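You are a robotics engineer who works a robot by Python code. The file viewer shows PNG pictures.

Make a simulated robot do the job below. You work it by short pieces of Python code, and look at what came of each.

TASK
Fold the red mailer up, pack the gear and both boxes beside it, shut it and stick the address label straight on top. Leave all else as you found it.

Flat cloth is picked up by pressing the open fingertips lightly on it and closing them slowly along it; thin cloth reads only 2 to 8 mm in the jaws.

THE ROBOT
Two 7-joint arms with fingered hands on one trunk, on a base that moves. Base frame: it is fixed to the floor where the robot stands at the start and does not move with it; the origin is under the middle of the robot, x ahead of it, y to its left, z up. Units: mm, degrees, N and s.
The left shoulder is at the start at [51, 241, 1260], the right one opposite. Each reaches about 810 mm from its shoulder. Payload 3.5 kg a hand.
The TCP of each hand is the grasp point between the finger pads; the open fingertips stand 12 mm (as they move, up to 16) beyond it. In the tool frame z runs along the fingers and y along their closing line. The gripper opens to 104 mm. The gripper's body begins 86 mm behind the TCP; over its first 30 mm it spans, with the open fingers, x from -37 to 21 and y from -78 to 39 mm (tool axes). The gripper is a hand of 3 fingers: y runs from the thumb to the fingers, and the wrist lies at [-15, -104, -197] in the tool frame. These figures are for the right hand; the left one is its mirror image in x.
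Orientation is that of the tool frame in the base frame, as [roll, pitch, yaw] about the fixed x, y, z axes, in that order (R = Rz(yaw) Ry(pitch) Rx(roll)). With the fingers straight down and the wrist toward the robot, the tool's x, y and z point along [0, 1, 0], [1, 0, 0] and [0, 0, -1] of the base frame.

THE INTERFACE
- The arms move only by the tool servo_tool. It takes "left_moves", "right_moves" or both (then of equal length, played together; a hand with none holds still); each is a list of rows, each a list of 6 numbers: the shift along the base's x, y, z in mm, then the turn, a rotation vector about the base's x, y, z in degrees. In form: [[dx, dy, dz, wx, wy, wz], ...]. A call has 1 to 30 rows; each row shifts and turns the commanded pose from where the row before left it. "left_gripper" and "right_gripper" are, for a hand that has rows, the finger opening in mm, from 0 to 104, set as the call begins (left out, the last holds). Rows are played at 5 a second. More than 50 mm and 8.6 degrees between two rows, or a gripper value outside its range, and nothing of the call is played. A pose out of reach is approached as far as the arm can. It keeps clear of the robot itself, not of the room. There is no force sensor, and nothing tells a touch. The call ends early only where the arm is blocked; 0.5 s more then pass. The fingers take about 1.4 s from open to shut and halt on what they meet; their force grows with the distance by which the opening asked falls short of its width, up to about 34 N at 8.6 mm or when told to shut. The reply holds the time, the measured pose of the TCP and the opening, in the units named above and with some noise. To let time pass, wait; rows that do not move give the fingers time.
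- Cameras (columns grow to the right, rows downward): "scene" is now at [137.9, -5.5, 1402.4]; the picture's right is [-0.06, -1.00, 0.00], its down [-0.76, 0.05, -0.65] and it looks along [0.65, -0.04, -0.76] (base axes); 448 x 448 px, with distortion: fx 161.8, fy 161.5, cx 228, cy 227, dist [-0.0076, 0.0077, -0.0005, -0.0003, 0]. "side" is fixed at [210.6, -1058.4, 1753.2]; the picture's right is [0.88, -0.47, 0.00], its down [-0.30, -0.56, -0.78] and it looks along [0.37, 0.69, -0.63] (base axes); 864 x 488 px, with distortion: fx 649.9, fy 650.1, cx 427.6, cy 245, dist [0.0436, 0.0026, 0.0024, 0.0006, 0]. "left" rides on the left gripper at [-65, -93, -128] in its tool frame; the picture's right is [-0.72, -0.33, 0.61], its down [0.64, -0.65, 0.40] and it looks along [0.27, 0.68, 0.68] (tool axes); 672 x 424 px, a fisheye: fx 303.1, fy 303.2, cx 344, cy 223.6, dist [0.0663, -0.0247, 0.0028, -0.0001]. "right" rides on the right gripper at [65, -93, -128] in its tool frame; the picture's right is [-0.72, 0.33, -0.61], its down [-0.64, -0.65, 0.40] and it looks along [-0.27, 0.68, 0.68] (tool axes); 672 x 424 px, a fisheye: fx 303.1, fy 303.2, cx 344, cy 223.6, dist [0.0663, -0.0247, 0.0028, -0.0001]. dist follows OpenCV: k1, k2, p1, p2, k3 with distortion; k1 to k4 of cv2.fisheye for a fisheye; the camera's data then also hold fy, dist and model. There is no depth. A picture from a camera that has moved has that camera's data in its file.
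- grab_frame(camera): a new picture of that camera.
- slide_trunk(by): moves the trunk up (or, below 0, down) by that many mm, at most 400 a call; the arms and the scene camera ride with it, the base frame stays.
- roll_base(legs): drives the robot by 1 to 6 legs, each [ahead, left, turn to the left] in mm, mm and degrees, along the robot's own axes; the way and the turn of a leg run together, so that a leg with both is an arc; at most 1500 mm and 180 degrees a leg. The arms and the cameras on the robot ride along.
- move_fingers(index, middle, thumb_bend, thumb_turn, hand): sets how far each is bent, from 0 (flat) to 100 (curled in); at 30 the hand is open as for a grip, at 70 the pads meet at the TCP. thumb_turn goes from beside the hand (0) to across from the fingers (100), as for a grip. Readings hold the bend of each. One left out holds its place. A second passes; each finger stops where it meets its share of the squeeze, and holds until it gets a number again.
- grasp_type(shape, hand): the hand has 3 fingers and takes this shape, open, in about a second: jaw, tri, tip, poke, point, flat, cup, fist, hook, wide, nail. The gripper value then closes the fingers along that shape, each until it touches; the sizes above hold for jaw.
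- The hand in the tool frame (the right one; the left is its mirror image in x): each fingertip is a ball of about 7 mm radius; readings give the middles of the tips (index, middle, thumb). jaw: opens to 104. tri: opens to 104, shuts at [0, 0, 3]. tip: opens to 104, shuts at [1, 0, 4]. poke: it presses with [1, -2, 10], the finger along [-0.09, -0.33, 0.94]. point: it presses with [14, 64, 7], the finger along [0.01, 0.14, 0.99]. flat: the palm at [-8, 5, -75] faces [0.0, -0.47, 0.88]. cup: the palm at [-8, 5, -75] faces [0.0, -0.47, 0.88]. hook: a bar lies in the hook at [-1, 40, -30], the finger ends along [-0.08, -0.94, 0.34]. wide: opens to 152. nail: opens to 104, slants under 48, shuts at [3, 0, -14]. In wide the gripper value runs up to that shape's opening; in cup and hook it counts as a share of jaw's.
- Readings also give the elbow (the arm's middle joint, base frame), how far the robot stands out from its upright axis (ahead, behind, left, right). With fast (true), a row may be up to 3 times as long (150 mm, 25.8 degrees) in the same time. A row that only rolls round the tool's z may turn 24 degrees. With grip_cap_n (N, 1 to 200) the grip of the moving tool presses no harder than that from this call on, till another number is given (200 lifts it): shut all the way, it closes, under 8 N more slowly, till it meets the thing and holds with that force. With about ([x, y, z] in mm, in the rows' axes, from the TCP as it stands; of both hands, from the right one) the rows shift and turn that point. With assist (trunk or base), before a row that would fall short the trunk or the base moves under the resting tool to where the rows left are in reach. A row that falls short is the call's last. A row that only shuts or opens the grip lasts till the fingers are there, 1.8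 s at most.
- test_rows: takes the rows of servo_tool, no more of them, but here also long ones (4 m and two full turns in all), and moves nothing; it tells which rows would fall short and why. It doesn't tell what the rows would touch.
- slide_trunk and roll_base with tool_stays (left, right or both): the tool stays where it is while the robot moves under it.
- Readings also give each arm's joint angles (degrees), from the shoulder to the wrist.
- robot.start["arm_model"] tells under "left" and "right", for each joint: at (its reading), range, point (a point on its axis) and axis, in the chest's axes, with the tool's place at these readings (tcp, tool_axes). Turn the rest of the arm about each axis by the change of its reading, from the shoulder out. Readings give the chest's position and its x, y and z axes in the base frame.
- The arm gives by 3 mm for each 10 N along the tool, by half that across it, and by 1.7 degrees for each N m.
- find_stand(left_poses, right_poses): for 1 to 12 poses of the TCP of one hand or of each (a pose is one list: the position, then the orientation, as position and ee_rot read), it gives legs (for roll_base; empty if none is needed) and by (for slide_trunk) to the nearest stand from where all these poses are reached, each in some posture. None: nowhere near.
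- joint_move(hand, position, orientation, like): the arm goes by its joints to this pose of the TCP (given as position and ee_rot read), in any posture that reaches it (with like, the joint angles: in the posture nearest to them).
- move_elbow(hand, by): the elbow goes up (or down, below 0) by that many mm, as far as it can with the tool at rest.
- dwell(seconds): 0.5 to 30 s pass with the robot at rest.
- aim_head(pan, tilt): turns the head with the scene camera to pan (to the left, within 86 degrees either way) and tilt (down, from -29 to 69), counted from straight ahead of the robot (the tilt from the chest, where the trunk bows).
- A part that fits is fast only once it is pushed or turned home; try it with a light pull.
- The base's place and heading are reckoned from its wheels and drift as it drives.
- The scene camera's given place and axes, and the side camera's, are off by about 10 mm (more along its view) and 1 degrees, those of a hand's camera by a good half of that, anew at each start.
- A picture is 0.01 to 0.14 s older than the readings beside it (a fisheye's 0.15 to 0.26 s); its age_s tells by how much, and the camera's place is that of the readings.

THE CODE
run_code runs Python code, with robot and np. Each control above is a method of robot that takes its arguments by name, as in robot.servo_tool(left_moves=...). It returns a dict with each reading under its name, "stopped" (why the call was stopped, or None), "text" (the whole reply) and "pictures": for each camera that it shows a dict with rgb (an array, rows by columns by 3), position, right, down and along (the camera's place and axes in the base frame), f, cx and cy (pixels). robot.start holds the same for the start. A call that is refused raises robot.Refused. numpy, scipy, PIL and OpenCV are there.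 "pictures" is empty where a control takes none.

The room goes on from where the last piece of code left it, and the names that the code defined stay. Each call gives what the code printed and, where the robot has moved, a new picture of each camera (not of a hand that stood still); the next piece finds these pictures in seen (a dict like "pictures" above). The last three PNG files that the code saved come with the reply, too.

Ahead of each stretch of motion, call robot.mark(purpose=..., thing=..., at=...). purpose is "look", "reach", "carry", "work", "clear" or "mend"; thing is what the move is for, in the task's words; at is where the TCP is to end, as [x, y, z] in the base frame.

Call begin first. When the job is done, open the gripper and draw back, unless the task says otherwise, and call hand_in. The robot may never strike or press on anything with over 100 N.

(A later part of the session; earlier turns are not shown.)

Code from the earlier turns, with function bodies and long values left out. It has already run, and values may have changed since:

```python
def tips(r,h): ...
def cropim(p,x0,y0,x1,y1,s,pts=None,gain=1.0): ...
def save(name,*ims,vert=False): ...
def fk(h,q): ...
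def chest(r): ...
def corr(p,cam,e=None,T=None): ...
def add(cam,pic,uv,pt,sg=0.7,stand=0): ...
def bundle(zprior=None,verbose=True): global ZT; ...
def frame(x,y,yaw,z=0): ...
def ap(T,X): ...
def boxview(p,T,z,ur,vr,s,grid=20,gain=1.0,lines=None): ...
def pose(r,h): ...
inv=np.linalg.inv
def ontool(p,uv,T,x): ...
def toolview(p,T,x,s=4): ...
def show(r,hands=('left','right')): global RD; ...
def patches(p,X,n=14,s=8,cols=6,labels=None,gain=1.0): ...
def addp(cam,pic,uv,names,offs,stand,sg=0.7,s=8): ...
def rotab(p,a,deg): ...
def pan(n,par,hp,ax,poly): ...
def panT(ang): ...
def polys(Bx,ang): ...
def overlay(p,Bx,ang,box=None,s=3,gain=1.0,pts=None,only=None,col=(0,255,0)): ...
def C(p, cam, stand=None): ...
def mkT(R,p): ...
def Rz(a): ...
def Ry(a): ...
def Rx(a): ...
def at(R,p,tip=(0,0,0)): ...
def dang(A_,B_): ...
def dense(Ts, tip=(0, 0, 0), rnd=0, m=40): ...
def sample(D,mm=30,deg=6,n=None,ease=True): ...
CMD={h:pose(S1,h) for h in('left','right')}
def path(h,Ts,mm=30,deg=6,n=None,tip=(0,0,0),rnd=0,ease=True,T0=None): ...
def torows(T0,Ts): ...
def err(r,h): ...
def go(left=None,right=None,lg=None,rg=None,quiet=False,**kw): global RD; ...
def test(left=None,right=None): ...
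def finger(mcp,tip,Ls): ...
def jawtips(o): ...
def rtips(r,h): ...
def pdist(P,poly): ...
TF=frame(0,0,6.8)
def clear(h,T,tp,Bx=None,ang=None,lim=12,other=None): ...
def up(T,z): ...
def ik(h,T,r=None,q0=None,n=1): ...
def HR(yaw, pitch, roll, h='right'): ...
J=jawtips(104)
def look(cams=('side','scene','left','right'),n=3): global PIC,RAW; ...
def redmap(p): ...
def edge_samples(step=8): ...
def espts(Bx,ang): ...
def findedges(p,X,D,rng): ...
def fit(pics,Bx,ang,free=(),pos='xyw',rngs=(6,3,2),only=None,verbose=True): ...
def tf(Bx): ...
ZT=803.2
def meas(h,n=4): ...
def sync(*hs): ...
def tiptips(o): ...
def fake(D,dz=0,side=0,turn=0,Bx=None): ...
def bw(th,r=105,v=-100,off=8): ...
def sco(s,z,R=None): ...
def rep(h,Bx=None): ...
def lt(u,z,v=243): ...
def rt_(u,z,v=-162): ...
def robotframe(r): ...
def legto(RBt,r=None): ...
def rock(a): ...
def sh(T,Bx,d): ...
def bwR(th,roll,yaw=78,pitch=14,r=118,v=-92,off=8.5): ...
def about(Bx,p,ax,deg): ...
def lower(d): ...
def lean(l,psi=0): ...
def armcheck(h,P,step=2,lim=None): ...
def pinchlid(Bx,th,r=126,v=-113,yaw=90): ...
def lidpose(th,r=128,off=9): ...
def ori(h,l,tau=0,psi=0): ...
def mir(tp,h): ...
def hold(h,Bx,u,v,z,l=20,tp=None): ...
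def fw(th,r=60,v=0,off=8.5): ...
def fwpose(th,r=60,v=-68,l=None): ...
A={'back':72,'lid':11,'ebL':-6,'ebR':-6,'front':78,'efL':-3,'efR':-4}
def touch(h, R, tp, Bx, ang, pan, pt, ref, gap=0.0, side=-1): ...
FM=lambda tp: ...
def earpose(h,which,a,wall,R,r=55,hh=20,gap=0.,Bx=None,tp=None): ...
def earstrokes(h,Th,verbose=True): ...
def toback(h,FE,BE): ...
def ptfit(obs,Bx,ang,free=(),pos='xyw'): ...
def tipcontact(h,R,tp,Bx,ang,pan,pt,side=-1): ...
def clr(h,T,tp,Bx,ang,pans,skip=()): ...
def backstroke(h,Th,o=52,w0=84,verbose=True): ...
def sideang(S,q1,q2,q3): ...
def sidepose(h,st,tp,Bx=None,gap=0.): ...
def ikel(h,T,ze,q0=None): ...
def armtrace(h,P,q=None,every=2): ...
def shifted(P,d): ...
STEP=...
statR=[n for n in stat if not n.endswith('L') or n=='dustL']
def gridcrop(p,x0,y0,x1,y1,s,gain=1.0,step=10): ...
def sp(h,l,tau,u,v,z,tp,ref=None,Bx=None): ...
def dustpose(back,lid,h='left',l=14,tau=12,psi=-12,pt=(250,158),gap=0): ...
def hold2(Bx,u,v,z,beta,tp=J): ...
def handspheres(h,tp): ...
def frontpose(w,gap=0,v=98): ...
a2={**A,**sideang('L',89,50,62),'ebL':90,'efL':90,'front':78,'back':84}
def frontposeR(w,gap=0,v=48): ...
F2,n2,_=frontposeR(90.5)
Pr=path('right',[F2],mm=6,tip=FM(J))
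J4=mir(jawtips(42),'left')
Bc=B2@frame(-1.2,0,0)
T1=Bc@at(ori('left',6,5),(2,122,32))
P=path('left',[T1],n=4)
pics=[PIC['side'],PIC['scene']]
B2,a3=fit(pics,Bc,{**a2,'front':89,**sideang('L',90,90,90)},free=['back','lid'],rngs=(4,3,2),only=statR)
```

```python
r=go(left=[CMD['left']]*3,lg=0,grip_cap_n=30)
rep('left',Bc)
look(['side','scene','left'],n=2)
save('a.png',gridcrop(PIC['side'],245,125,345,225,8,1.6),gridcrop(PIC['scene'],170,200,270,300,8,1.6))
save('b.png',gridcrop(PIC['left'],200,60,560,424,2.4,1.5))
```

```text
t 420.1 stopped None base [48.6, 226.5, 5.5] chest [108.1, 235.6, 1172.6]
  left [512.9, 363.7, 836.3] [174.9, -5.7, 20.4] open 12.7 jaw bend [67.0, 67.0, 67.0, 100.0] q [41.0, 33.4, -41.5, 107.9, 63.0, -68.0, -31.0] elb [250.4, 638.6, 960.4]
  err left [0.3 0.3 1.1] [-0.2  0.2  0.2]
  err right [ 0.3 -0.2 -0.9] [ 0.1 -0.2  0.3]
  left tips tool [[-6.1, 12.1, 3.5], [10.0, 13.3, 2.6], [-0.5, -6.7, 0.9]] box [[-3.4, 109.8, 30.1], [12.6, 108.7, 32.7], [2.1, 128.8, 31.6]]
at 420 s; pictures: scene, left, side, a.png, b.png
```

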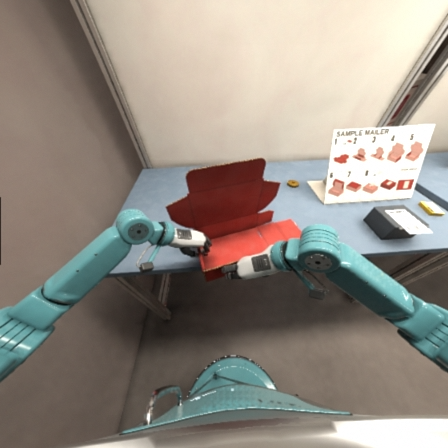

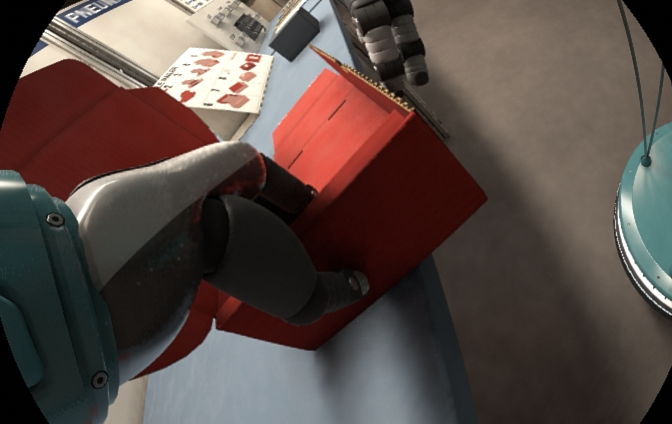

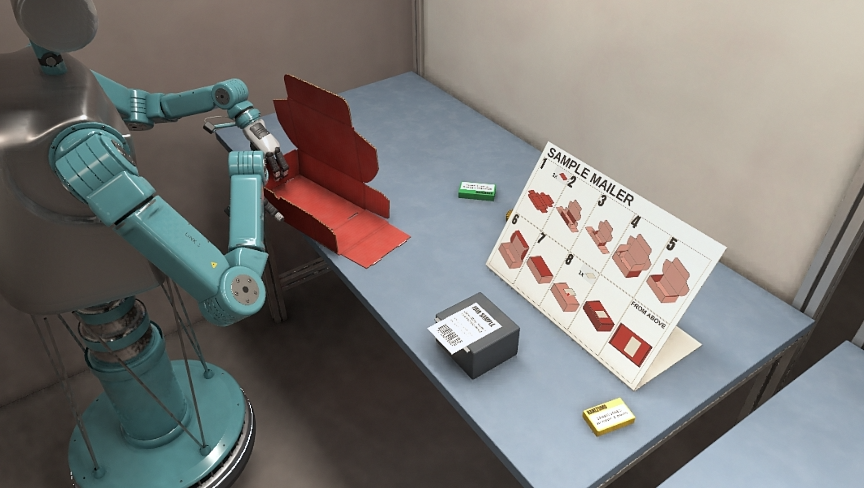

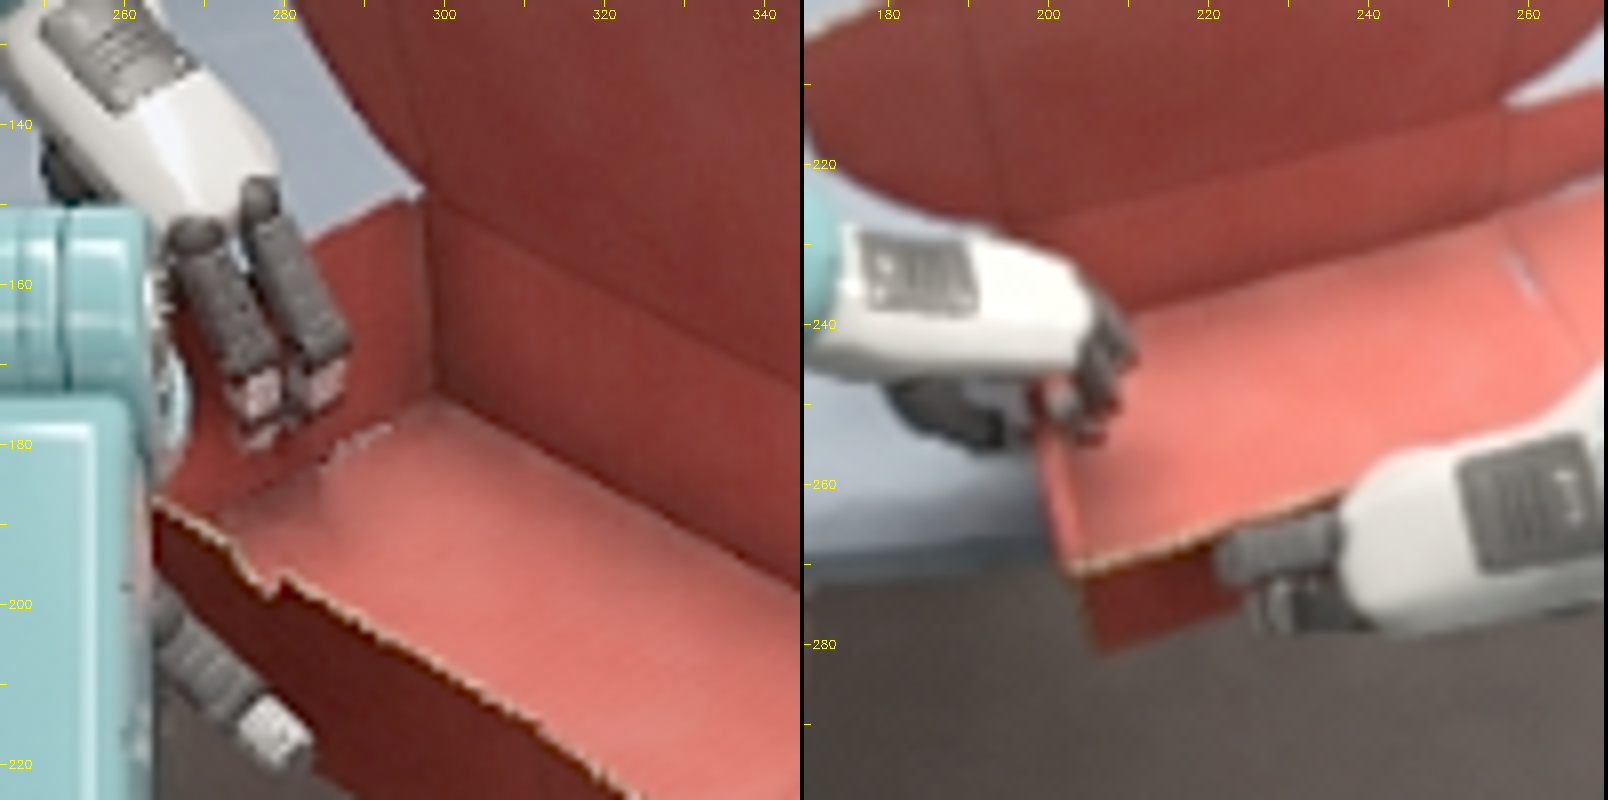

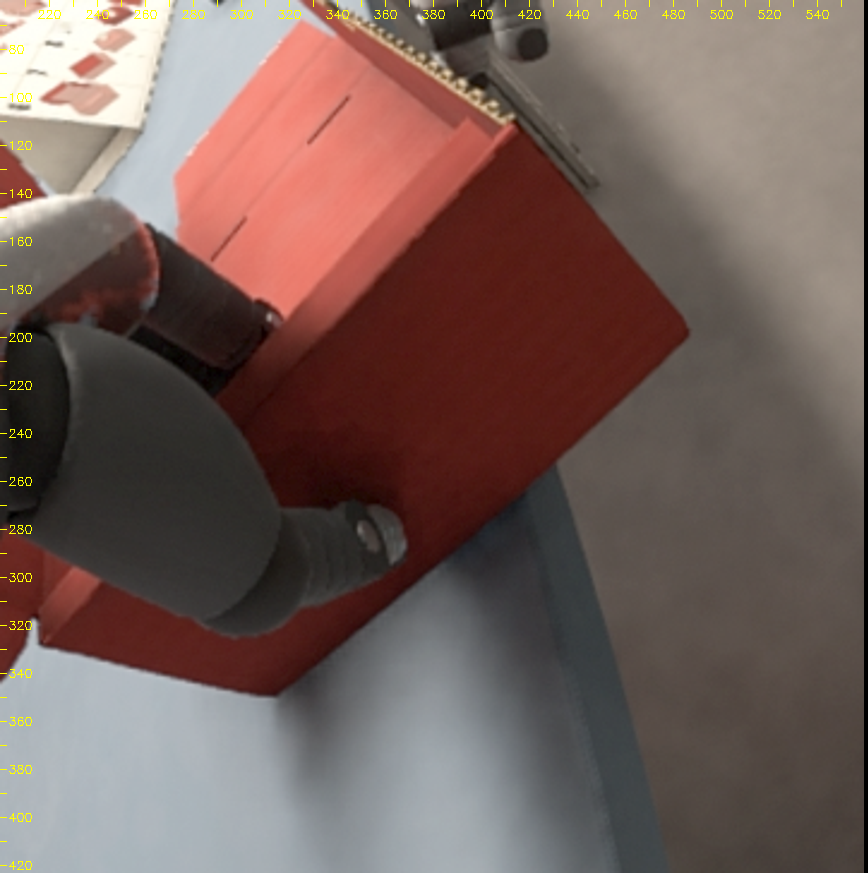

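```python
print(r['text'])
S_,Sc,Lp=PIC['side'],PIC['scene'],PIC['left']
pics=[S_,Sc]
B2,a3=fit(pics,Bc@frame(1,-4,0),{**a2,'front':89,**sideang('L',90,90,90)},free=['back','lid'],rngs=(4,3,2),only=statR); print(tf(B2))
obs=[(Lp,'outL',(-79,126,-2),(487,198)),(Lp,'outL',(79,126,-2),(315,350)),(Lp,'outL',(-79,200,-2),(414,111.5)),(Lp,'outL',(79,200,-2),(217,329)),(Lp,'topL',(-76,207,-2),(394.5,109.5)),(Lp,'floor',(-58,-119,0),(346,99.5)),(Lp,'floor',(-24,-119,0),(328,119)),(Lp,'floor',(24,-119,0),(303,150))]
B3,a4=ptfit(obs,B2,{**a3,**sideang('L',90,60,120)},free=['outL','topL'])
save('b.png',overlay(Lp,B3,a4,box=(200,50,520,370),s=3,gain=1.5),gridcrop(Lp,360,80,440,160,12,1.3))
```

```text
clock: 420.1
left_position: [512.9, 363.7, 836.3]
left_ee_rot: [174.9, -5.7, 20.4]
left_opening: 12.7
left_shape: jaw
left_bend: [67.0, 67.0, 67.0, 100.0]
left_fingertips: [[-6.1, 12.1, 3.5], [10.0, 13.3, 2.6], [-0.5, -6.7, 0.9]]
left_joint angles: [41.0, 33.4, -41.5, 107.9, 63.0, -68.0, -31.0]
left_elbow: [250.4, 638.6, 960.4]
right_position: [447.3, 212.3, 858.9]
right_ee_rot: [179.9, 24.2, -168.4]
right_opening: 103.5
right_shape: jaw
right_bend: [30.0, 30.0, 30.0, 97.0]
right_fingertips: [[5.4, 57.9, 2.2], [-11.4, 58.8, 4.1], [0.0, -59.5, 2.2]]
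right_joint angles: [31.8, 32.2, -42.7, 130.2, 48.9, -74.7, -41.9]
right_elbow: [286.7, -133.0, 934.9]
left joints allow a turn about the tool's z of: [170.0, -130.0]
trunk travel left (down, up): [-266.0, 488.0]
robot x, y, heading: [48.6, 226.5, 5.5]
stands out: [499.0, 240.0, 466.0, 458.0]
chest position: [108.1, 235.6, 1172.6]
chest axes: [[0.9835, 0.0923, -0.1557], [-0.0935, 0.9956, 0.0], [0.155, 0.0146, 0.9878]]
head pan, tilt: [-3.6, 49.2]
fit {'x': np.float64(1.8), 'y': np.float64(0.9), 'w': np.float64(0.2), 'back': np.float64(1.1), 'lid': np.float64(-2.7)} sd [0.9 0.6 0.2 1.1 1.3] n [142, 131] med 0.32 {'back': np.float64(85.1), 'lid': np.float64(9.3), 'ebL': 90, 'ebR': -6, 'front': 89, 'efL': 90, 'efR': -4, 'outL': 90, 'topL': 90, 'inL': 90}
(array([581.8, 178.7, 803.2]), array([ 0.  ,  0.  , 13.65]))
ptfit (array([577. , 176.5, 803.2]), array([ 0.  ,  0.  , 14.35])) {'back': 85.1, 'lid': 9.3, 'ebL': 90.0, 'ebR': -6.0, 'front': 89.0, 'efL': 90.0, 'efR': -4.0, 'outL': 91.6, 'topL': 38.8, 'inL': 120.0} res [0.4 1.7 5.2 8.2 1.  1.4 1.8 0.7]
at 420 s; pictures: b.png
```

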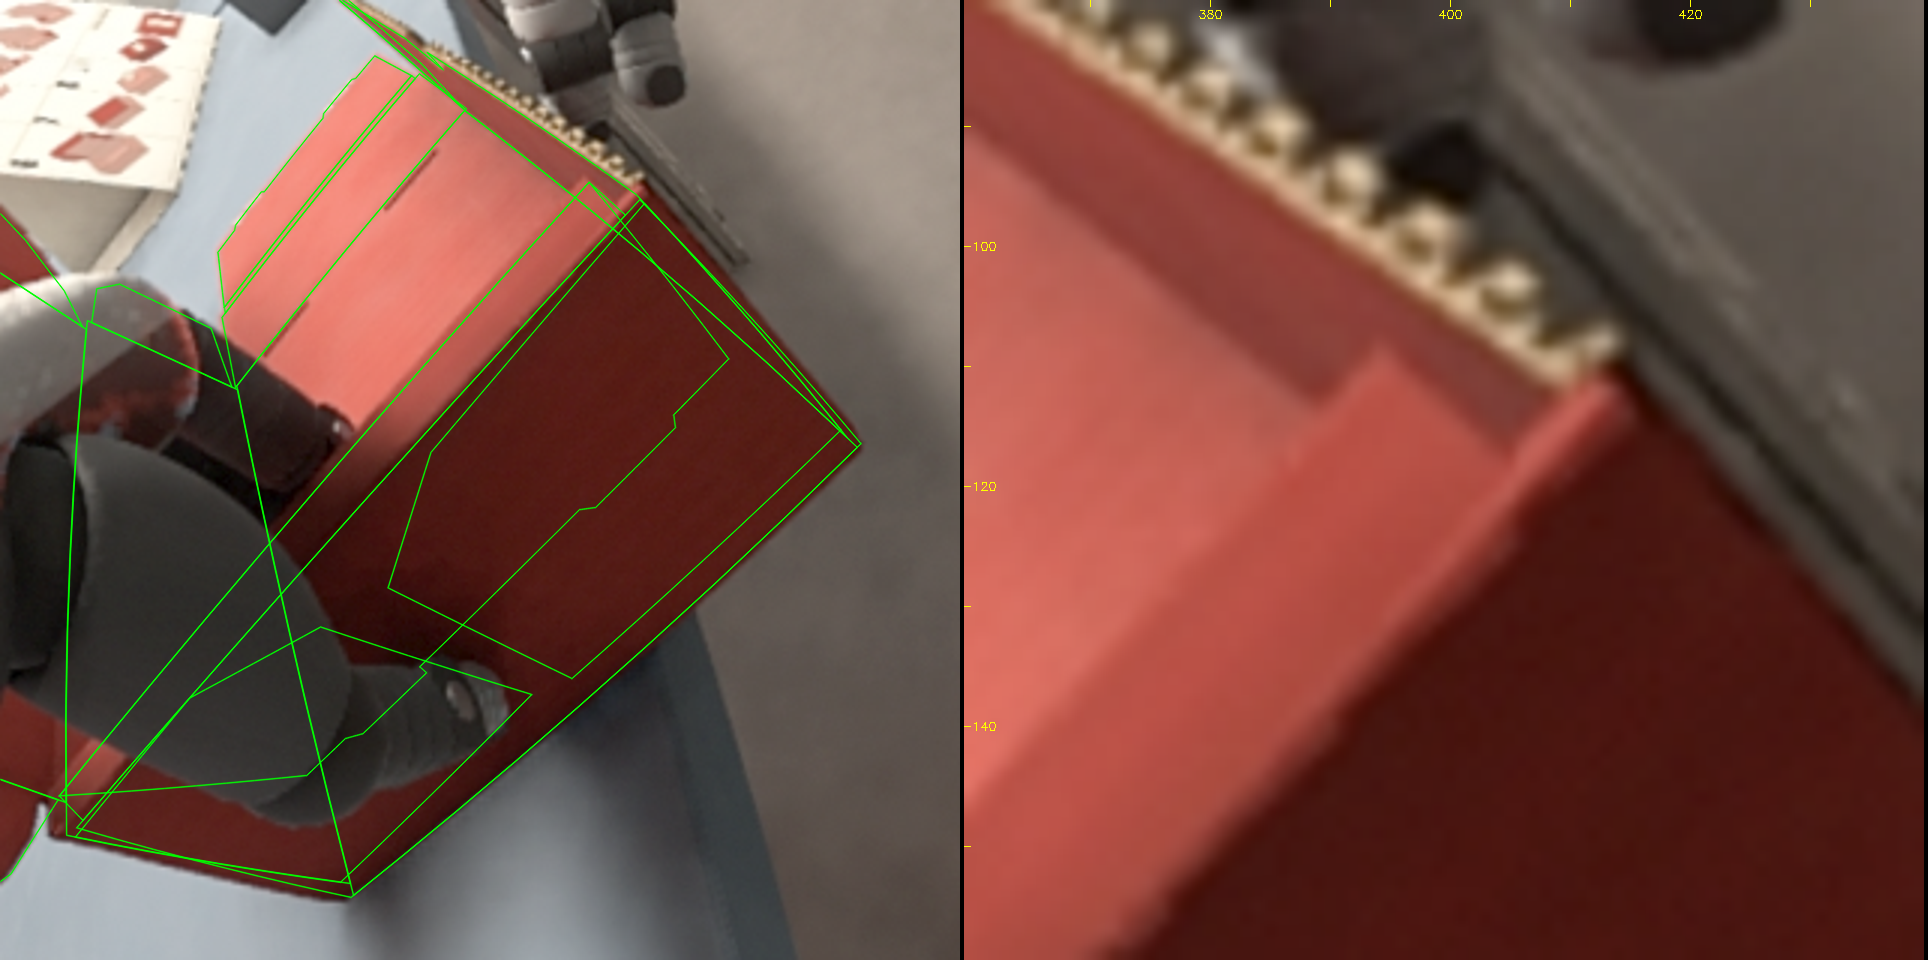

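```python
Bc=TF@mkT(Rz(13.9),(579.5,178,ZT))
A.update(front=88,back=85,lid=9.5,ebL=90,efL=90,outL=90,topL=50,inL=130)
Bt=TF@mkT(Rz(-11),(585,243,ZT))
relL=inv(Bc)@CMD['left']; relR=inv(Bc)@CMD['right']
print(ap(inv(Bc),tips(RD,'left')).round(1))
Rpress=ori('right',32,4,0)
Hov=at(Rpress,(-60,120,104),J[0])
RW=[sh(relR,np.eye(4),(-14,0,4)),at(ori('right',27,2,-4),(-108,70,108),J[0]),Hov]
N=16
relP=path('right',RW,n=N,tip=J[0],rnd=12,T0=relR)
BP=[Bc]*2+path('left',[Bt],n=N-2,T0=Bc)
PL=[B@relL for B in BP]; PR=[B@T for B,T in zip(BP,relP)]
LT_=np.array(RD['left_fingertips'])
for B,T,U in zip(BP,PR,PL): print(ap(inv(B)@T,J[0]).round(),clear('right',T,J,B,A,lim=12,other=(U,LT_)))
Tp=Bt@at(Rpress,(-60,120,78),J[0]); print(clear('right',Tp,J,Bt,A,lim=12,other=(PL[-1],LT_)))
armcheck('left',PL); armcheck('right',PR); test(left=PL,right=PR+[Tp])
```

```text
[[ -2.8 113.   30.1]
 [ 13.1 111.8  32.7]
 [  2.7 131.9  31.6]]
[-112.   66.   52.] {'front': (8, 'middle3')}
[-118.   66.   59.] {}
[-118.   67.   68.] {}
[-116.   67.   76.] {}
[-113.   68.   85.] {}
[-111.   69.   94.] {}
[-109.   70.  102.] {}
[-104.   75.  107.] {}
[-98.  81. 107.] {}
[-92.  87. 107.] {}
[-86.  93. 106.] {}
[-80.  99. 106.] {}
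[-75. 105. 105.] {'hand': (7, 'middle3/palm')}
[-69. 111. 105.] {'hand': (0, 'middle3/palm')}
[-63. 117. 104.] {'hand': (-6, 'middle3/palm')}
[-60. 120. 104.] {'hand': (-8, 'middle3/palm')}
{'front': (11, 'index3'), 'efL': (0, 'index3'), 'outL': (0, 'index3'), 'topL': (-7, 'index3'), 'inL': (-7, 'index3'), 'hand': (2, 'middle2/palm')}
left elbow l 590.0 609.0 elbow z min 958.0 f there 323.0 wrist l 417.0 485.0 z min 1023.0 ik err 0.0 q [ 55.  30. -40.  76.  87. -83. -76.]
right elbow l -167.0 -7.0 elbow z min 927.0 f there 326.0 wrist l 47.0 215.0 z min 1048.0 ik err 0.0 q [ 45.   1. -55. 110.  19. -78. -24.]
left every row is in reach
left fingertips at the last pose, as now bent (base frame): [[557.0, 424.0, 833.0], [573.0, 421.0, 834.0], [564.0, 442.0, 834.0]]
right every row is in reach
right fingertips at the last pose, as now bent (base frame): [[501.0, 433.0, 881.0], [516.0, 434.0, 889.0], [502.0, 316.0, 878.0]]
at 420 s; pictures: scene, side
```

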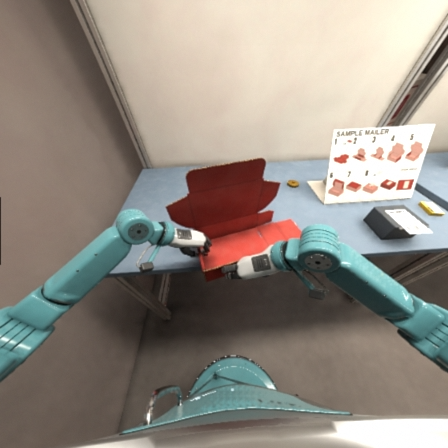

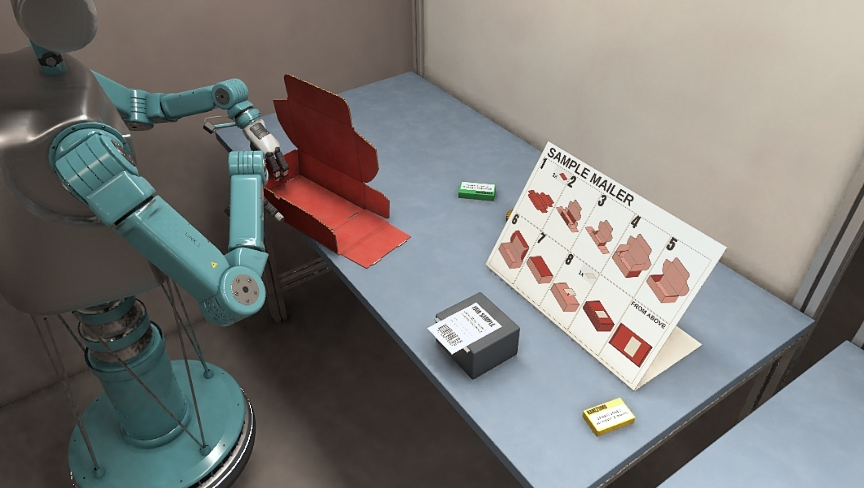

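```python
import inspect
look()
print(A); print(np.round(ap(inv(TF),Bc[:3,3][None]),1))
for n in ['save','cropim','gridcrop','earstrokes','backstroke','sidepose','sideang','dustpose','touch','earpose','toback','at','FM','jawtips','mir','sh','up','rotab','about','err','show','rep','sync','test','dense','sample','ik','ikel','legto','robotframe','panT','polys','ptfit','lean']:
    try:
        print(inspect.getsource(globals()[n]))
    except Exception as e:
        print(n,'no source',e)
```

```text
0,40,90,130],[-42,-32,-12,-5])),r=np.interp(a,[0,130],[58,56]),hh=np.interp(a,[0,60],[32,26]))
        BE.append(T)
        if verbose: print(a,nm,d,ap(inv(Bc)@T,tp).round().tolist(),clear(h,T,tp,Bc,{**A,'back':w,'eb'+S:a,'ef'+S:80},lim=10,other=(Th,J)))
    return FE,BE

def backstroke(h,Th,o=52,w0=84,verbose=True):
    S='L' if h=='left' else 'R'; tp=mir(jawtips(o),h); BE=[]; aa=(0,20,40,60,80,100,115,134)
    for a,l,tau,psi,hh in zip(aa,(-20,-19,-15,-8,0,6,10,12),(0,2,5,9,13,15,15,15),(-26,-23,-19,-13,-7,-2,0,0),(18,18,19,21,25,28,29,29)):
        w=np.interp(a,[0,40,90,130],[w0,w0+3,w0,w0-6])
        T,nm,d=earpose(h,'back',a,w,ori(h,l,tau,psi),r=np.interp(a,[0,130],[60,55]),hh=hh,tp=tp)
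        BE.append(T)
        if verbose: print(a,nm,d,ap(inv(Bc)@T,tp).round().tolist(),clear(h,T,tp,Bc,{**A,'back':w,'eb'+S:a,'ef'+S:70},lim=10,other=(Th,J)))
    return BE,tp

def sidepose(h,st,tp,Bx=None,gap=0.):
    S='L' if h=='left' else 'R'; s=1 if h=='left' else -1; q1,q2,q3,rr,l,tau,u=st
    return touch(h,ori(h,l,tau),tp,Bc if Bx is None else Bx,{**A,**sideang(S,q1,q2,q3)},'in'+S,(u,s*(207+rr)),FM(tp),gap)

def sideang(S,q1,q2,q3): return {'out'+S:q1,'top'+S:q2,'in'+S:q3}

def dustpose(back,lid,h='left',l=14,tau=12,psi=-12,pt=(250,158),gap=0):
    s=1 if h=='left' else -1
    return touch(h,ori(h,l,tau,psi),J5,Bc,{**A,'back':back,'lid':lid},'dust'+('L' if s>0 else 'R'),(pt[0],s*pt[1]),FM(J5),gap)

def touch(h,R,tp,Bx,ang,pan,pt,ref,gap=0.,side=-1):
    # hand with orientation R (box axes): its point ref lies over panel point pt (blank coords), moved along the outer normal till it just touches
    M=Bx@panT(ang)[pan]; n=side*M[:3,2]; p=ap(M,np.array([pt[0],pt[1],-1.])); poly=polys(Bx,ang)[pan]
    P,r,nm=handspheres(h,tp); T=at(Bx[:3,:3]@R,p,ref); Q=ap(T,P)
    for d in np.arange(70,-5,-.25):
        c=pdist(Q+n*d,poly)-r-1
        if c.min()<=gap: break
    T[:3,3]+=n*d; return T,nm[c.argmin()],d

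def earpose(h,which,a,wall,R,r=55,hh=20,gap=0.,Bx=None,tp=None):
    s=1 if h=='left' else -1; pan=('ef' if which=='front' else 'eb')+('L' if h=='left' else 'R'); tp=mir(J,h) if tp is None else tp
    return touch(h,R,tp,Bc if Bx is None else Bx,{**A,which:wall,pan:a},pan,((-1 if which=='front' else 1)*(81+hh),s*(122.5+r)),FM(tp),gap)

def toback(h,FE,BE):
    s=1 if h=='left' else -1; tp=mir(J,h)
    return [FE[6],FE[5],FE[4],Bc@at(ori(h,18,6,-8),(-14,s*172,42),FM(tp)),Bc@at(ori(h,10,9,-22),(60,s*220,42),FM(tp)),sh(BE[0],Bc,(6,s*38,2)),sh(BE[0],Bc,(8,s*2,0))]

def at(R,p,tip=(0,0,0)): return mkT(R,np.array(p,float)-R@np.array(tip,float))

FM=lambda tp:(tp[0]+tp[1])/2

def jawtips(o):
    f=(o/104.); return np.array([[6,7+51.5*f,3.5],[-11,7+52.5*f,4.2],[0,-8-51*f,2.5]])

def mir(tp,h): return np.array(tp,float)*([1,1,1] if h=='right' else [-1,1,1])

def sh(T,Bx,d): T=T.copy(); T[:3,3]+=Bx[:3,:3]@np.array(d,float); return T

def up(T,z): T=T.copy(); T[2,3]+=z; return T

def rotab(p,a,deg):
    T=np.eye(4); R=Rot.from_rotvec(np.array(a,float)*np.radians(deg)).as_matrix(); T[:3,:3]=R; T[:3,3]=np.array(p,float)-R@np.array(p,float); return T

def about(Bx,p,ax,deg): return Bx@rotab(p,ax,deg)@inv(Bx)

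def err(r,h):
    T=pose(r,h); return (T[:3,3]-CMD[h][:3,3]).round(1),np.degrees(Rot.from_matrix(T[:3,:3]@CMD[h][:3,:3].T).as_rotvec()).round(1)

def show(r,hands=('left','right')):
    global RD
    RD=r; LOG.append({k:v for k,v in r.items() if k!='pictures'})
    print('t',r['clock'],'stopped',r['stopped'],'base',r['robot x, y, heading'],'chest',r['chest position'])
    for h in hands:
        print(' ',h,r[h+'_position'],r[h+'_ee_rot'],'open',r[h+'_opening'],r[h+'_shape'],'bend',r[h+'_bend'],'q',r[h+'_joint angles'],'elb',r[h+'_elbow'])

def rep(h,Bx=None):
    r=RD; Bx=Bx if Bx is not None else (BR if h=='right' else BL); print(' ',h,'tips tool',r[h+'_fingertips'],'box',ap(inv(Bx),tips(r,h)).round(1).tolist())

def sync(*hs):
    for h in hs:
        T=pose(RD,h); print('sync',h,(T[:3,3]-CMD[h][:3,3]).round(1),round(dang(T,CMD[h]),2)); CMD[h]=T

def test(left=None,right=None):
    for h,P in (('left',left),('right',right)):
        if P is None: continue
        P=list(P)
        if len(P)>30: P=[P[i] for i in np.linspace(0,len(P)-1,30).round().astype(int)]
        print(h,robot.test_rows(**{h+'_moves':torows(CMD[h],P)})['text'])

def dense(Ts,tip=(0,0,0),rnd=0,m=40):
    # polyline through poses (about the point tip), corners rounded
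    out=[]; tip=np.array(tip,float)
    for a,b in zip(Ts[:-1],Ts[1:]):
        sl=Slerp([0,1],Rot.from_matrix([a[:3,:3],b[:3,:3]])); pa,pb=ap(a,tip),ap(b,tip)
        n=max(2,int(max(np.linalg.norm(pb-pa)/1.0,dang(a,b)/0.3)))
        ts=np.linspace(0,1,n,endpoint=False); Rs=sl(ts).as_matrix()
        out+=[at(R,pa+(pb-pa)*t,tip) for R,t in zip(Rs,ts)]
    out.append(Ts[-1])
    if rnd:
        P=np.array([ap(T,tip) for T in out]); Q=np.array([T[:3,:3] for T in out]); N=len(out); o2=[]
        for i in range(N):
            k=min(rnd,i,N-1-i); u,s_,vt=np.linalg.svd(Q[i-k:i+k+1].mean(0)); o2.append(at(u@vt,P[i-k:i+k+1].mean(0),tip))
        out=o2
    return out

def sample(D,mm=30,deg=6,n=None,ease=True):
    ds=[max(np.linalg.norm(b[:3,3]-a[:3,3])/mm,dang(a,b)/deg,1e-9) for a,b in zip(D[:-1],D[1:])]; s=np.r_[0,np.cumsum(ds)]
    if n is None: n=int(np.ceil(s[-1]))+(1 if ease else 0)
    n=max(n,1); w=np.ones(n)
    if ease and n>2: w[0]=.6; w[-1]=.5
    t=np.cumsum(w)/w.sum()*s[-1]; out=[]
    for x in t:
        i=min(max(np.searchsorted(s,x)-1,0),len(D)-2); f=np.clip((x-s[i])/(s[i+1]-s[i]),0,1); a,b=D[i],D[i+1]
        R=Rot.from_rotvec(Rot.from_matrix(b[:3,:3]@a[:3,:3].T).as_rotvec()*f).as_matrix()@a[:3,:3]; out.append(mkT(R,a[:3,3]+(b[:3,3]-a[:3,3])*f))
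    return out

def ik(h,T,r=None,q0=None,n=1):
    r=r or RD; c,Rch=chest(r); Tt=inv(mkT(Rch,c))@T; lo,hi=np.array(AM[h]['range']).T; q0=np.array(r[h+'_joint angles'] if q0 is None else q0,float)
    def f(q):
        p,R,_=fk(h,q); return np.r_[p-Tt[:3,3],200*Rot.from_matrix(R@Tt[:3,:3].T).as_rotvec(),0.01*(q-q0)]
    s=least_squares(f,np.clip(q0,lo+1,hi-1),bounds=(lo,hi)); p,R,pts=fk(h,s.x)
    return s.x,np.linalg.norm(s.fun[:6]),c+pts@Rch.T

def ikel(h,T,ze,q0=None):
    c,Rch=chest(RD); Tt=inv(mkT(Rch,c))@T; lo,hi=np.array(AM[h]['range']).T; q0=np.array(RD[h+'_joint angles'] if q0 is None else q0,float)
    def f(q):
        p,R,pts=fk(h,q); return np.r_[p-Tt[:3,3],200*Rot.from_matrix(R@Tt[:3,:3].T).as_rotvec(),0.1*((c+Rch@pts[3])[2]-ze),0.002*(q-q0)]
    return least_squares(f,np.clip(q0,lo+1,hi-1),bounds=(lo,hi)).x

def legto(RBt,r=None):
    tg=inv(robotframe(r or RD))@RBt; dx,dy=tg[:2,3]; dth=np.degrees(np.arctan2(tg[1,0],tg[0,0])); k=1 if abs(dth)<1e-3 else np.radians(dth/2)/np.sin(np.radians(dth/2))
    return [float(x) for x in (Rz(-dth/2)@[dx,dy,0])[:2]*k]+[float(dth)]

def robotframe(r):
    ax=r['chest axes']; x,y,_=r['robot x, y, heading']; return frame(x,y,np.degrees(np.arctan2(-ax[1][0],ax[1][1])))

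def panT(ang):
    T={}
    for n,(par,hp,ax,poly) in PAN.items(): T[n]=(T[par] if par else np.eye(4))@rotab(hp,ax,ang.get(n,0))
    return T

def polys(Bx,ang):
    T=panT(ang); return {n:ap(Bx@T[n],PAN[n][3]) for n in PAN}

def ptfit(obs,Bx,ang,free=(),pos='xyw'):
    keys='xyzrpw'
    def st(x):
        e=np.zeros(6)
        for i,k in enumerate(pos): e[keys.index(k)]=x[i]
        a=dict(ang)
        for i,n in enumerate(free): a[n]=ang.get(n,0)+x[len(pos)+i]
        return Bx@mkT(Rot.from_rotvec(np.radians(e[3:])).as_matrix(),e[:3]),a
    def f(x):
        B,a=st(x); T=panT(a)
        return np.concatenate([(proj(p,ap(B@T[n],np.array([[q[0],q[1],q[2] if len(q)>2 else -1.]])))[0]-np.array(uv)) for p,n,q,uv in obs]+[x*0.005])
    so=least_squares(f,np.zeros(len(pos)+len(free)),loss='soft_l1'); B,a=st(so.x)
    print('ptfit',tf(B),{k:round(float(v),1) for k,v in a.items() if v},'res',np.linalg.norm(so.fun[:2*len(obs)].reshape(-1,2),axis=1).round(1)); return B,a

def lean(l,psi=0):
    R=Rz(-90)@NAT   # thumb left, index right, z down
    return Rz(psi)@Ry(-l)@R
at 420 s; pictures: none, as the robot has not moved
```

```python
print(A)
print(STEP)
save('a.png',PIC['side']['rgb']) if False else None
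```

```text
{'back': 85, 'lid': 9.5, 'ebL': 90, 'ebR': -6, 'front': 88, 'efL': 90, 'efR': -4, 'outL': 90, 'topL': 50, 'inL': 130}
[(0, 0, 0, 38, 80, 0, -48), (12, 4, 4, 38, 79, 0, -42), (30, 10, 9, 40, 74, 4, -28), (50, 17, 15, 43, 63, 10, -10), (70, 19, 17, 45, 50, 15, 2), (89, 20, 18, 46, 38, 19, 10), (91, 32, 28, 48, 26, 20, 12), (91, 48, 42, 50, 18, 21, 12)]
at 420 s; pictures: none, as the robot has not moved
```

```python
save('a.png',cropim(PIC['side'],100,80,500,400,2.4))
save('b.png',cropim(PIC['scene'],60,100,330,400,3.2,gain=1.3))
save('c.png',cropim(PIC['left'],0,0,672,424,1.4,gain=1.3),cropim(PIC['right'],0,0,672,424,1.4,gain=1.3),vert=True)
```

```text
at 420 s; pictures: a.png, b.png, c.png
```

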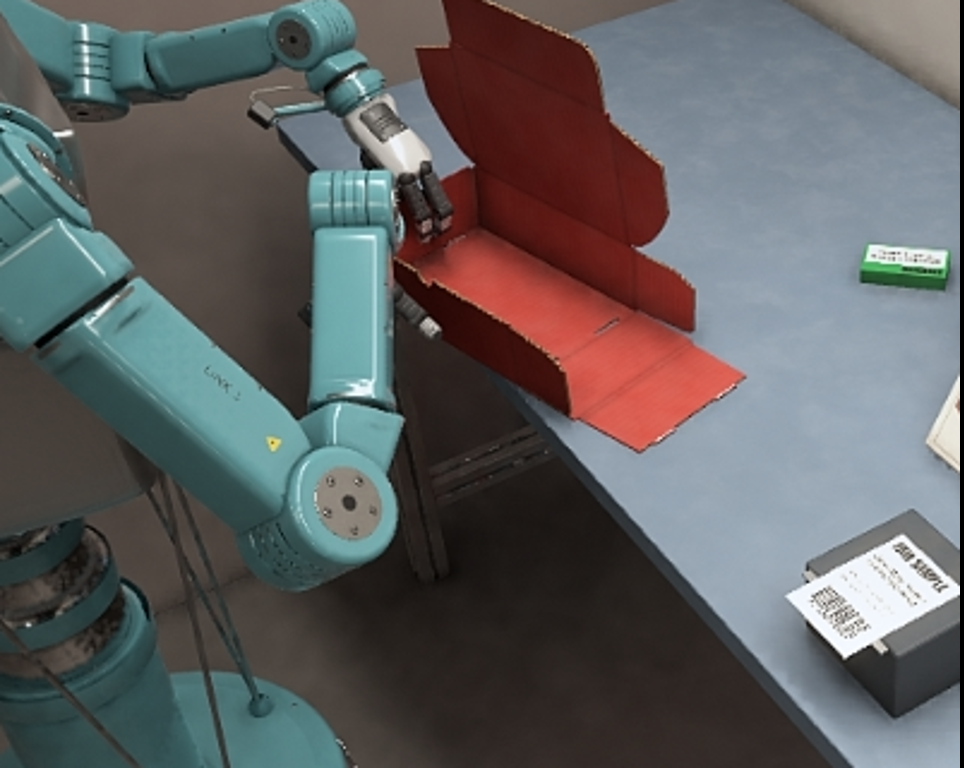

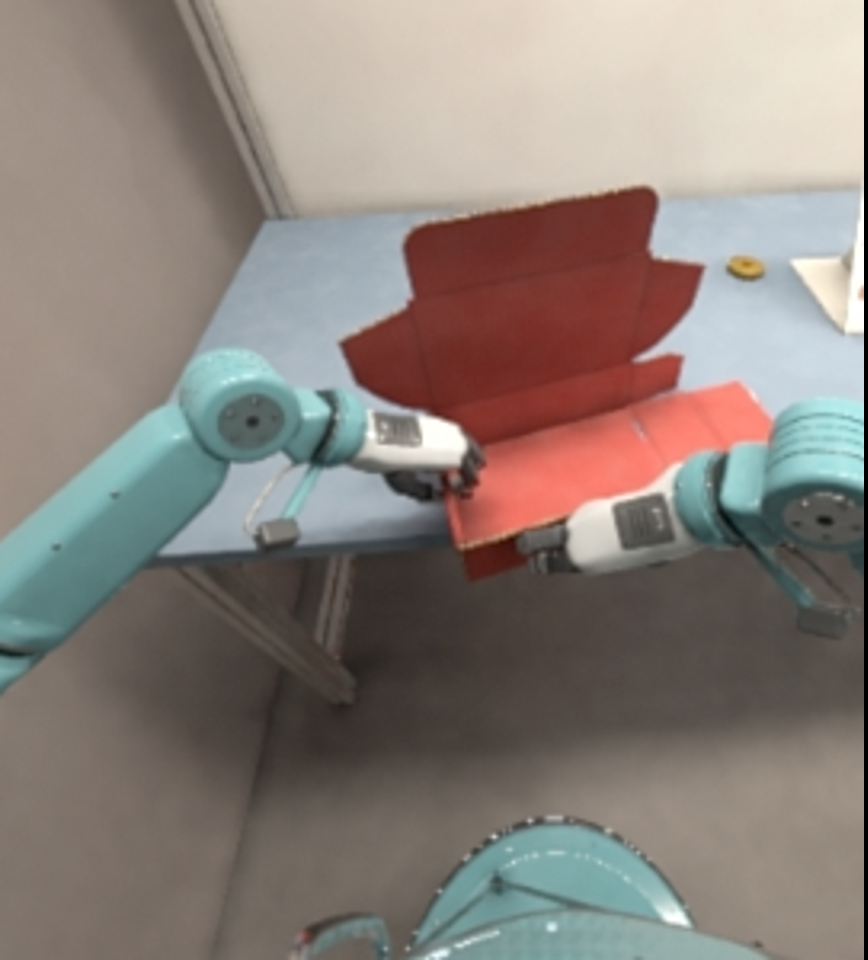

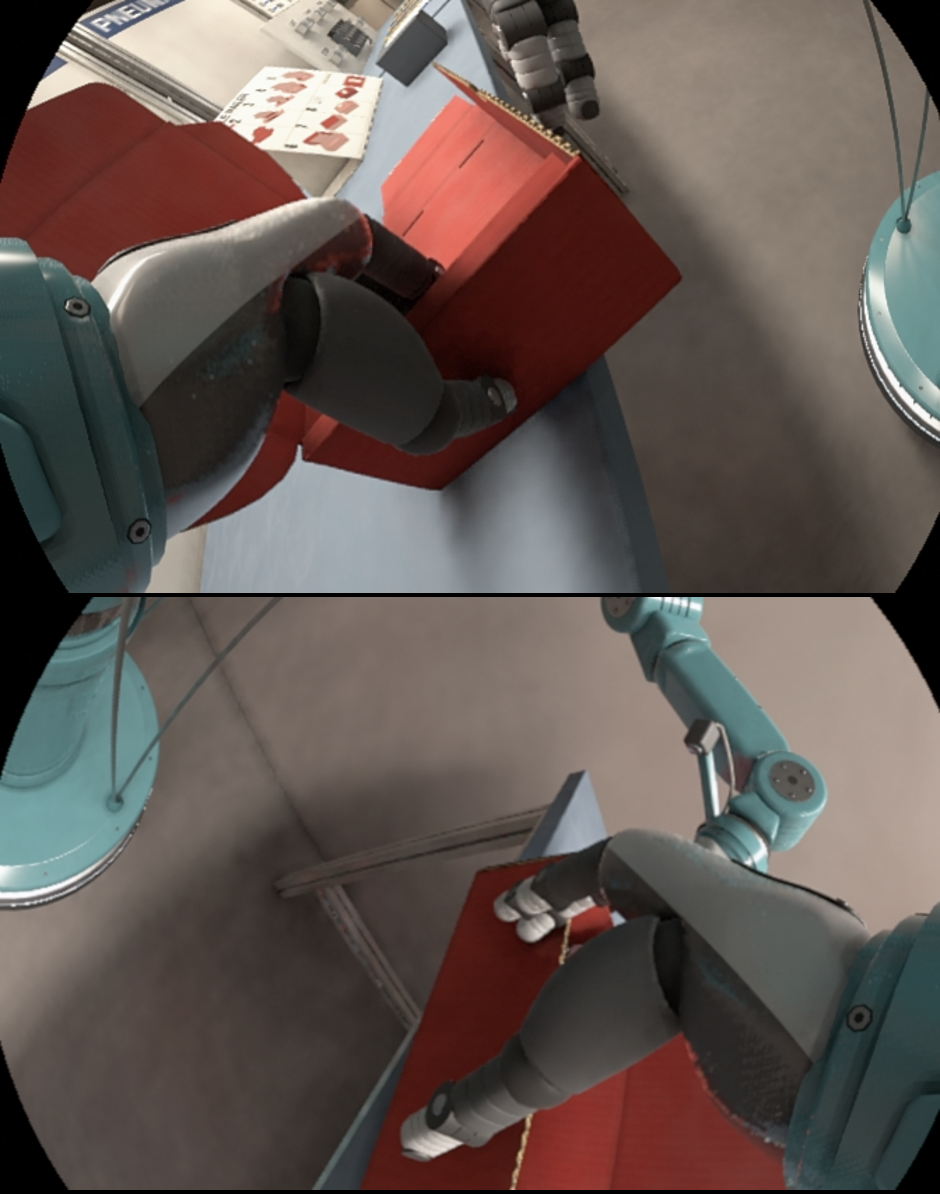

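```python
print(RD['left_fingertips'],RD['right_fingertips'],RD['left_shape'],RD['right_shape'])
TLb=inv(Bc)@CMD['left']; tpL=np.array(RD['left_fingertips'],float)
print('left tips box',ap(TLb,tpL).round(1))
print('Hov',ap(inv(Bt)@Hov,J).round(1) if Hov.shape==(4,4) else Hov)
print('Tp',ap(inv(Bt)@Tp,J).round(1))
print(len(PL),len(PR))
for l in (25,32,40,48):
  for tau in (0,4,10):
    for psi in (0,15,30):
        out=[]
        for z in (98,80):
            T=Bt@at(ori('right',l,tau,psi),(-62,121,z),J[0])
            c=clear('right',T,J,Bt,A,lim=12,other=(Bt@TLb,tpL))
            out.append(c)
        q,e,pts=ik('right',T)
        print(l,tau,psi,out,round(e,1), ap(inv(Bt)@T,J).round().tolist()[1:])
```

```text
(-2, 'middle3/palm')}, {'front': (12, 'index3'), 'efL': (2, 'index3'), 'outL': (1, 'index3'), 'topL': (-5, 'index3'), 'inL': (-5, 'index3'), 'hand': (4, 'middle2/palm')}] 0.0 [[-49.0, 130.0, 87.0], [1.0, 22.0, 83.0]]
25 4 0 [{'hand': (-5, 'middle3/palm')}, {'front': (11, 'index3'), 'efL': (2, 'index3'), 'outL': (1, 'index3'), 'topL': (-5, 'index3'), 'inL': (-5, 'index3'), 'hand': (1, 'middle2/palm')}] 0.0 [[-46.0, 122.0, 87.0], [-54.0, 4.0, 76.0]]
25 4 15 [{'hand': (-4, 'middle3/palm')}, {'front': (12, 'index3'), 'efL': (2, 'index3'), 'outL': (1, 'index3'), 'topL': (-5, 'index3'), 'inL': (-5, 'index3'), 'hand': (2, 'middle2/palm')}] 0.0 [[-47.0, 126.0, 87.0], [-23.0, 10.0, 76.0]]
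25 4 30 [{'hand': (-2, 'middle3/palm')}, {'front': (12, 'index3'), 'efL': (2, 'index3'), 'outL': (1, 'index3'), 'topL': (-5, 'index3'), 'inL': (-5, 'index3'), 'hand': (3, 'middle2/palm')}] 0.0 [[-49.0, 130.0, 87.0], [4.0, 24.0, 76.0]]
25 10 0 [{'hand': (-5, 'middle3/palm')}, {'front': (11, 'index3'), 'efL': (2, 'index3'), 'outL': (1, 'index3'), 'topL': (-5, 'index3'), 'inL': (-5, 'index3'), 'hand': (1, 'middle2/palm')}] 0.0 [[-46.0, 122.0, 87.0], [-48.0, 5.0, 65.0]]
25 10 15 [{'hand': (-4, 'middle3/palm')}, {'front': (12, 'index3'), 'efL': (2, 'index3'), 'outL': (1, 'index3'), 'topL': (-5, 'index3'), 'inL': (-5, 'index3'), 'hand': (2, 'middle2/palm')}] 0.0 [[-47.0, 126.0, 87.0], [-19.0, 13.0, 65.0]]
25 10 30 [{'hand': (-2, 'middle3/palm')}, {'front': (12, 'index3'), 'efL': (2, 'index3'), 'outL': (1, 'index3'), 'topL': (-5, 'index3'), 'inL': (-5, 'index3'), 'hand': (2, 'middle2/palm')}] 0.0 [[-49.0, 130.0, 87.0], [8.0, 27.0, 65.0]]
32 0 0 [{'hand': (-5, 'middle3/palm')}, {'front': (11, 'index3'), 'efL': (2, 'index3'), 'outL': (1, 'index3'), 'topL': (-5, 'index3'), 'inL': (-5, 'index3'), 'hand': (3, 'middle3/palm')}] 0.0 [[-47.0, 122.0, 88.0], [-57.0, 3.0, 84.0]]
32 0 15 [{'hand': (-4, 'middle3/palm')}, {'front': (11, 'index3'), 'efL': (2, 'index3'), 'outL': (1, 'index3'), 'topL': (-5, 'index3'), 'inL': (-5, 'index3'), 'hand': (5, 'middle3/palm')}] 0.0 [[-48.0, 126.0, 88.0], [-27.0, 9.0, 84.0]]
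32 0 30 [{'hand': (-2, 'middle3/palm')}, {'front': (12, 'index3'), 'efL': (2, 'index3'), 'outL': (1, 'index3'), 'topL': (-5, 'index3'), 'inL': (-5, 'index3'), 'hand': (6, 'middle3/palm')}] 0.0 [[-50.0, 129.0, 88.0], [1.0, 22.0, 84.0]]
32 4 0 [{'hand': (-5, 'middle3/palm')}, {'front': (11, 'index3'), 'efL': (2, 'index3'), 'outL': (1, 'index3'), 'topL': (-5, 'index3'), 'inL': (-5, 'index3'), 'hand': (3, 'middle3/palm')}] 0.0 [[-47.0, 122.0, 88.0], [-53.0, 4.0, 77.0]]
32 4 15 [{'hand': (-4, 'middle3/palm')}, {'front': (11, 'index3'), 'efL': (2, 'index3'), 'outL': (1, 'index3'), 'topL': (-5, 'index3'), 'inL': (-5, 'index3'), 'hand': (4, 'middle3/palm')}] 0.0 [[-48.0, 126.0, 88.0], [-23.0, 10.0, 77.0]]
32 4 30 [{'hand': (-2, 'middle3/palm')}, {'front': (12, 'index3'), 'efL': (2, 'index3'), 'outL': (1, 'index3'), 'topL': (-5, 'index3'), 'inL': (-5, 'index3'), 'hand': (6, 'middle3/palm')}] 0.0 [[-50.0, 129.0, 88.0], [4.0, 24.0, 77.0]]
32 10 0 [{'hand': (-5, 'middle3/palm')}, {'front': (11, 'index3'), 'efL': (2, 'index3'), 'outL': (1, 'index3'), 'topL': (-5, 'index3'), 'inL': (-5, 'index3'), 'hand': (3, 'middle3/palm')}] 0.0 [[-47.0, 122.0, 89.0], [-47.0, 5.0, 67.0]]
32 10 15 [{'hand': (-4, 'middle3/palm')}, {'front': (11, 'index3'), 'efL': (2, 'index3'), 'outL': (1, 'index3'), 'topL': (-5, 'index3'), 'inL': (-5, 'index3'), 'hand': (4, 'middle3/palm')}] 0.0 [[-48.0, 126.0, 89.0], [-17.0, 13.0, 67.0]]
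32 10 30 [{'hand': (-2, 'middle3/palm')}, {'front': (12, 'index3'), 'efL': (2, 'index3'), 'outL': (1, 'index3'), 'topL': (-5, 'index3'), 'inL': (-5, 'index3'), 'hand': (5, 'middle2/palm')}] 0.0 [[-50.0, 129.0, 89.0], [9.0, 28.0, 67.0]]
40 0 0 [{'hand': (-4, 'middle3/palm')}, {'front': (10, 'index3'), 'efL': (2, 'index3'), 'outL': (1, 'index3'), 'topL': (-5, 'index3'), 'inL': (-5, 'index3'), 'hand': (4, 'middle3/palm')}] 0.0 [[-49.0, 122.0, 90.0], [-58.0, 4.0, 85.0]]
40 0 15 [{'hand': (-3, 'middle3/palm')}, {'front': (10, 'index3'), 'efL': (2, 'index3'), 'outL': (1, 'index3'), 'topL': (-5, 'index3'), 'inL': (-5, 'index3'), 'hand': (6, 'middle3/palm')}] 0.0 [[-49.0, 125.0, 90.0], [-28.0, 9.0, 85.0]]
40 0 30 [{'hand': (-2, 'middle3/palm')}, {'front': (11, 'index3'), 'efL': (2, 'index3'), 'outL': (1, 'index3'), 'topL': (-5, 'index3'), 'inL': (-5, 'index3'), 'hand': (7, 'middle3/palm')}] 0.0 [[-51.0, 129.0, 90.0], [0.0, 21.0, 85.0]]
40 4 0 [{'hand': (-4, 'middle3/palm')}, {'front': (10, 'index3'), 'efL': (2, 'index3'), 'outL': (1, 'index3'), 'topL': (-5, 'index3'), 'inL': (-5, 'index3'), 'hand': (4, 'middle3/palm')}] 0.0 [[-49.0, 122.0, 90.0], [-53.0, 4.0, 78.0]]
40 4 15 [{'hand': (-3, 'middle3/palm')}, {'front': (10, 'index3'), 'efL': (2, 'index3'), 'outL': (1, 'index3'), 'topL': (-5, 'index3'), 'inL': (-5, 'index3'), 'hand': (6, 'middle3/palm')}] 0.0 [[-49.0, 125.0, 90.0], [-23.0, 10.0, 78.0]]
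40 4 30 [{'hand': (-2, 'middle3/palm')}, {'front': (11, 'index3'), 'efL': (2, 'index3'), 'outL': (1, 'index3'), 'topL': (-5, 'index3'), 'inL': (-5, 'index3'), 'hand': (7, 'middle3/palm')}] 0.0 [[-51.0, 129.0, 90.0], [5.0, 24.0, 78.0]]
40 10 0 [{'hand': (-4, 'middle3/palm')}, {'front': (9, 'index3'), 'efL': (2, 'index3'), 'outL': (1, 'index3'), 'topL': (-5, 'index3'), 'inL': (-5, 'index3'), 'hand': (4, 'middle3/palm')}] 0.0 [[-49.0, 122.0, 91.0], [-45.0, 5.0, 69.0]]
40 10 15 [{'hand': (-3, 'middle3/palm')}, {'front': (10, 'index3'), 'efL': (2, 'index3'), 'outL': (1, 'index3'), 'topL': (-5, 'index3'), 'inL': (-5, 'index3'), 'hand': (5, 'middle3/palm')}] 0.0 [[-49.0, 126.0, 91.0], [-16.0, 13.0, 69.0]]
40 10 30 [{'hand': (-1, 'middle3/palm')}, {'front': (11, 'index3'), 'efL': (2, 'index3'), 'outL': (1, 'index3'), 'topL': (-5, 'index3'), 'inL': (-5, 'index3'), 'hand': (7, 'middle3/palm')}] 0.0 [[-51.0, 129.0, 91.0], [11.0, 29.0, 69.0]]
48 0 0 [{'hand': (-3, 'middle3/palm')}, {'front': (8, 'index3'), 'efL': (2, 'index3'), 'outL': (1, 'index3'), 'topL': (-5, 'index3'), 'inL': (-5, 'index3'), 'hand': (5, 'middle3/palm')}] 0.0 [[-50.0, 122.0, 92.0], [-59.0, 4.0, 85.0]]
48 0 15 [{'hand': (-2, 'middle3/palm')}, {'front': (9, 'index3'), 'efL': (2, 'index3'), 'outL': (1, 'index3'), 'topL': (-5, 'index3'), 'inL': (-5, 'index3'), 'hand': (6, 'middle3/palm')}] 0.0 [[-51.0, 125.0, 92.0], [-28.0, 8.0, 85.0]]
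48 0 30 [{'hand': (-1, 'middle3/palm')}, {'front': (10, 'index3'), 'efL': (2, 'index3'), 'outL': (1, 'index3'), 'topL': (-5, 'index3'), 'inL': (-5, 'index3'), 'hand': (7, 'middle3/palm')}] 0.0 [[-52.0, 128.0, 92.0], [-0.0, 21.0, 85.0]]
48 4 0 [{'hand': (-3, 'middle3/palm')}, {'front': (8, 'index3'), 'efL': (2, 'index3'), 'outL': (1, 'index3'), 'topL': (-5, 'index3'), 'inL': (-5, 'index3'), 'hand': (5, 'middle3/palm')}] 0.0 [[-50.0, 122.0, 92.0], [-53.0, 4.0, 80.0]]
48 4 15 [{'hand': (-2, 'middle3/palm')}, {'front': (9, 'index3'), 'efL': (2, 'index3'), 'outL': (1, 'index3'), 'topL': (-5, 'index3'), 'inL': (-5, 'index3'), 'hand': (6, 'middle3/palm')}] 0.0 [[-51.0, 125.0, 92.0], [-23.0, 10.0, 80.0]]
48 4 30 [{'hand': (-1, 'middle3/palm')}, {'front': (10, 'index3'), 'efL': (2, 'index3'), 'outL': (1, 'index3'), 'topL': (-5, 'index3'), 'inL': (-5, 'index3'), 'hand': (7, 'middle3/palm')}] 0.0 [[-52.0, 128.0, 92.0], [5.0, 24.0, 80.0]]
48 10 0 [{'hand': (-3, 'middle3/palm')}, {'front': (8, 'index3'), 'efL': (2, 'index3'), 'outL': (1, 'index3'), 'topL': (-5, 'index3'), 'inL': (-5, 'index3'), 'hand': (5, 'middle3/palm')}] 0.0 [[-50.0, 122.0, 92.0], [-44.0, 5.0, 71.0]]
48 10 15 [{'hand': (-2, 'middle3/palm')}, {'front': (9, 'index3'), 'efL': (2, 'index3'), 'outL': (1, 'index3'), 'topL': (-5, 'index3'), 'inL': (-5, 'index3'), 'hand': (6, 'middle3/palm')}] 0.0 [[-51.0, 125.0, 92.0], [-14.0, 14.0, 71.0]]
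48 10 30 [{'hand': (-1, 'middle3/palm')}, {'front': (10, 'index3'), 'efL': (2, 'index3'), 'outL': (1, 'index3'), 'topL': (-5, 'index3'), 'inL': (-5, 'index3'), 'hand': (7, 'middle3/palm')}] 0.0 [[-52.0, 128.0, 92.0], [12.0, 30.0, 71.0]]
at 420 s; pictures: none, as the robot has not moved
```

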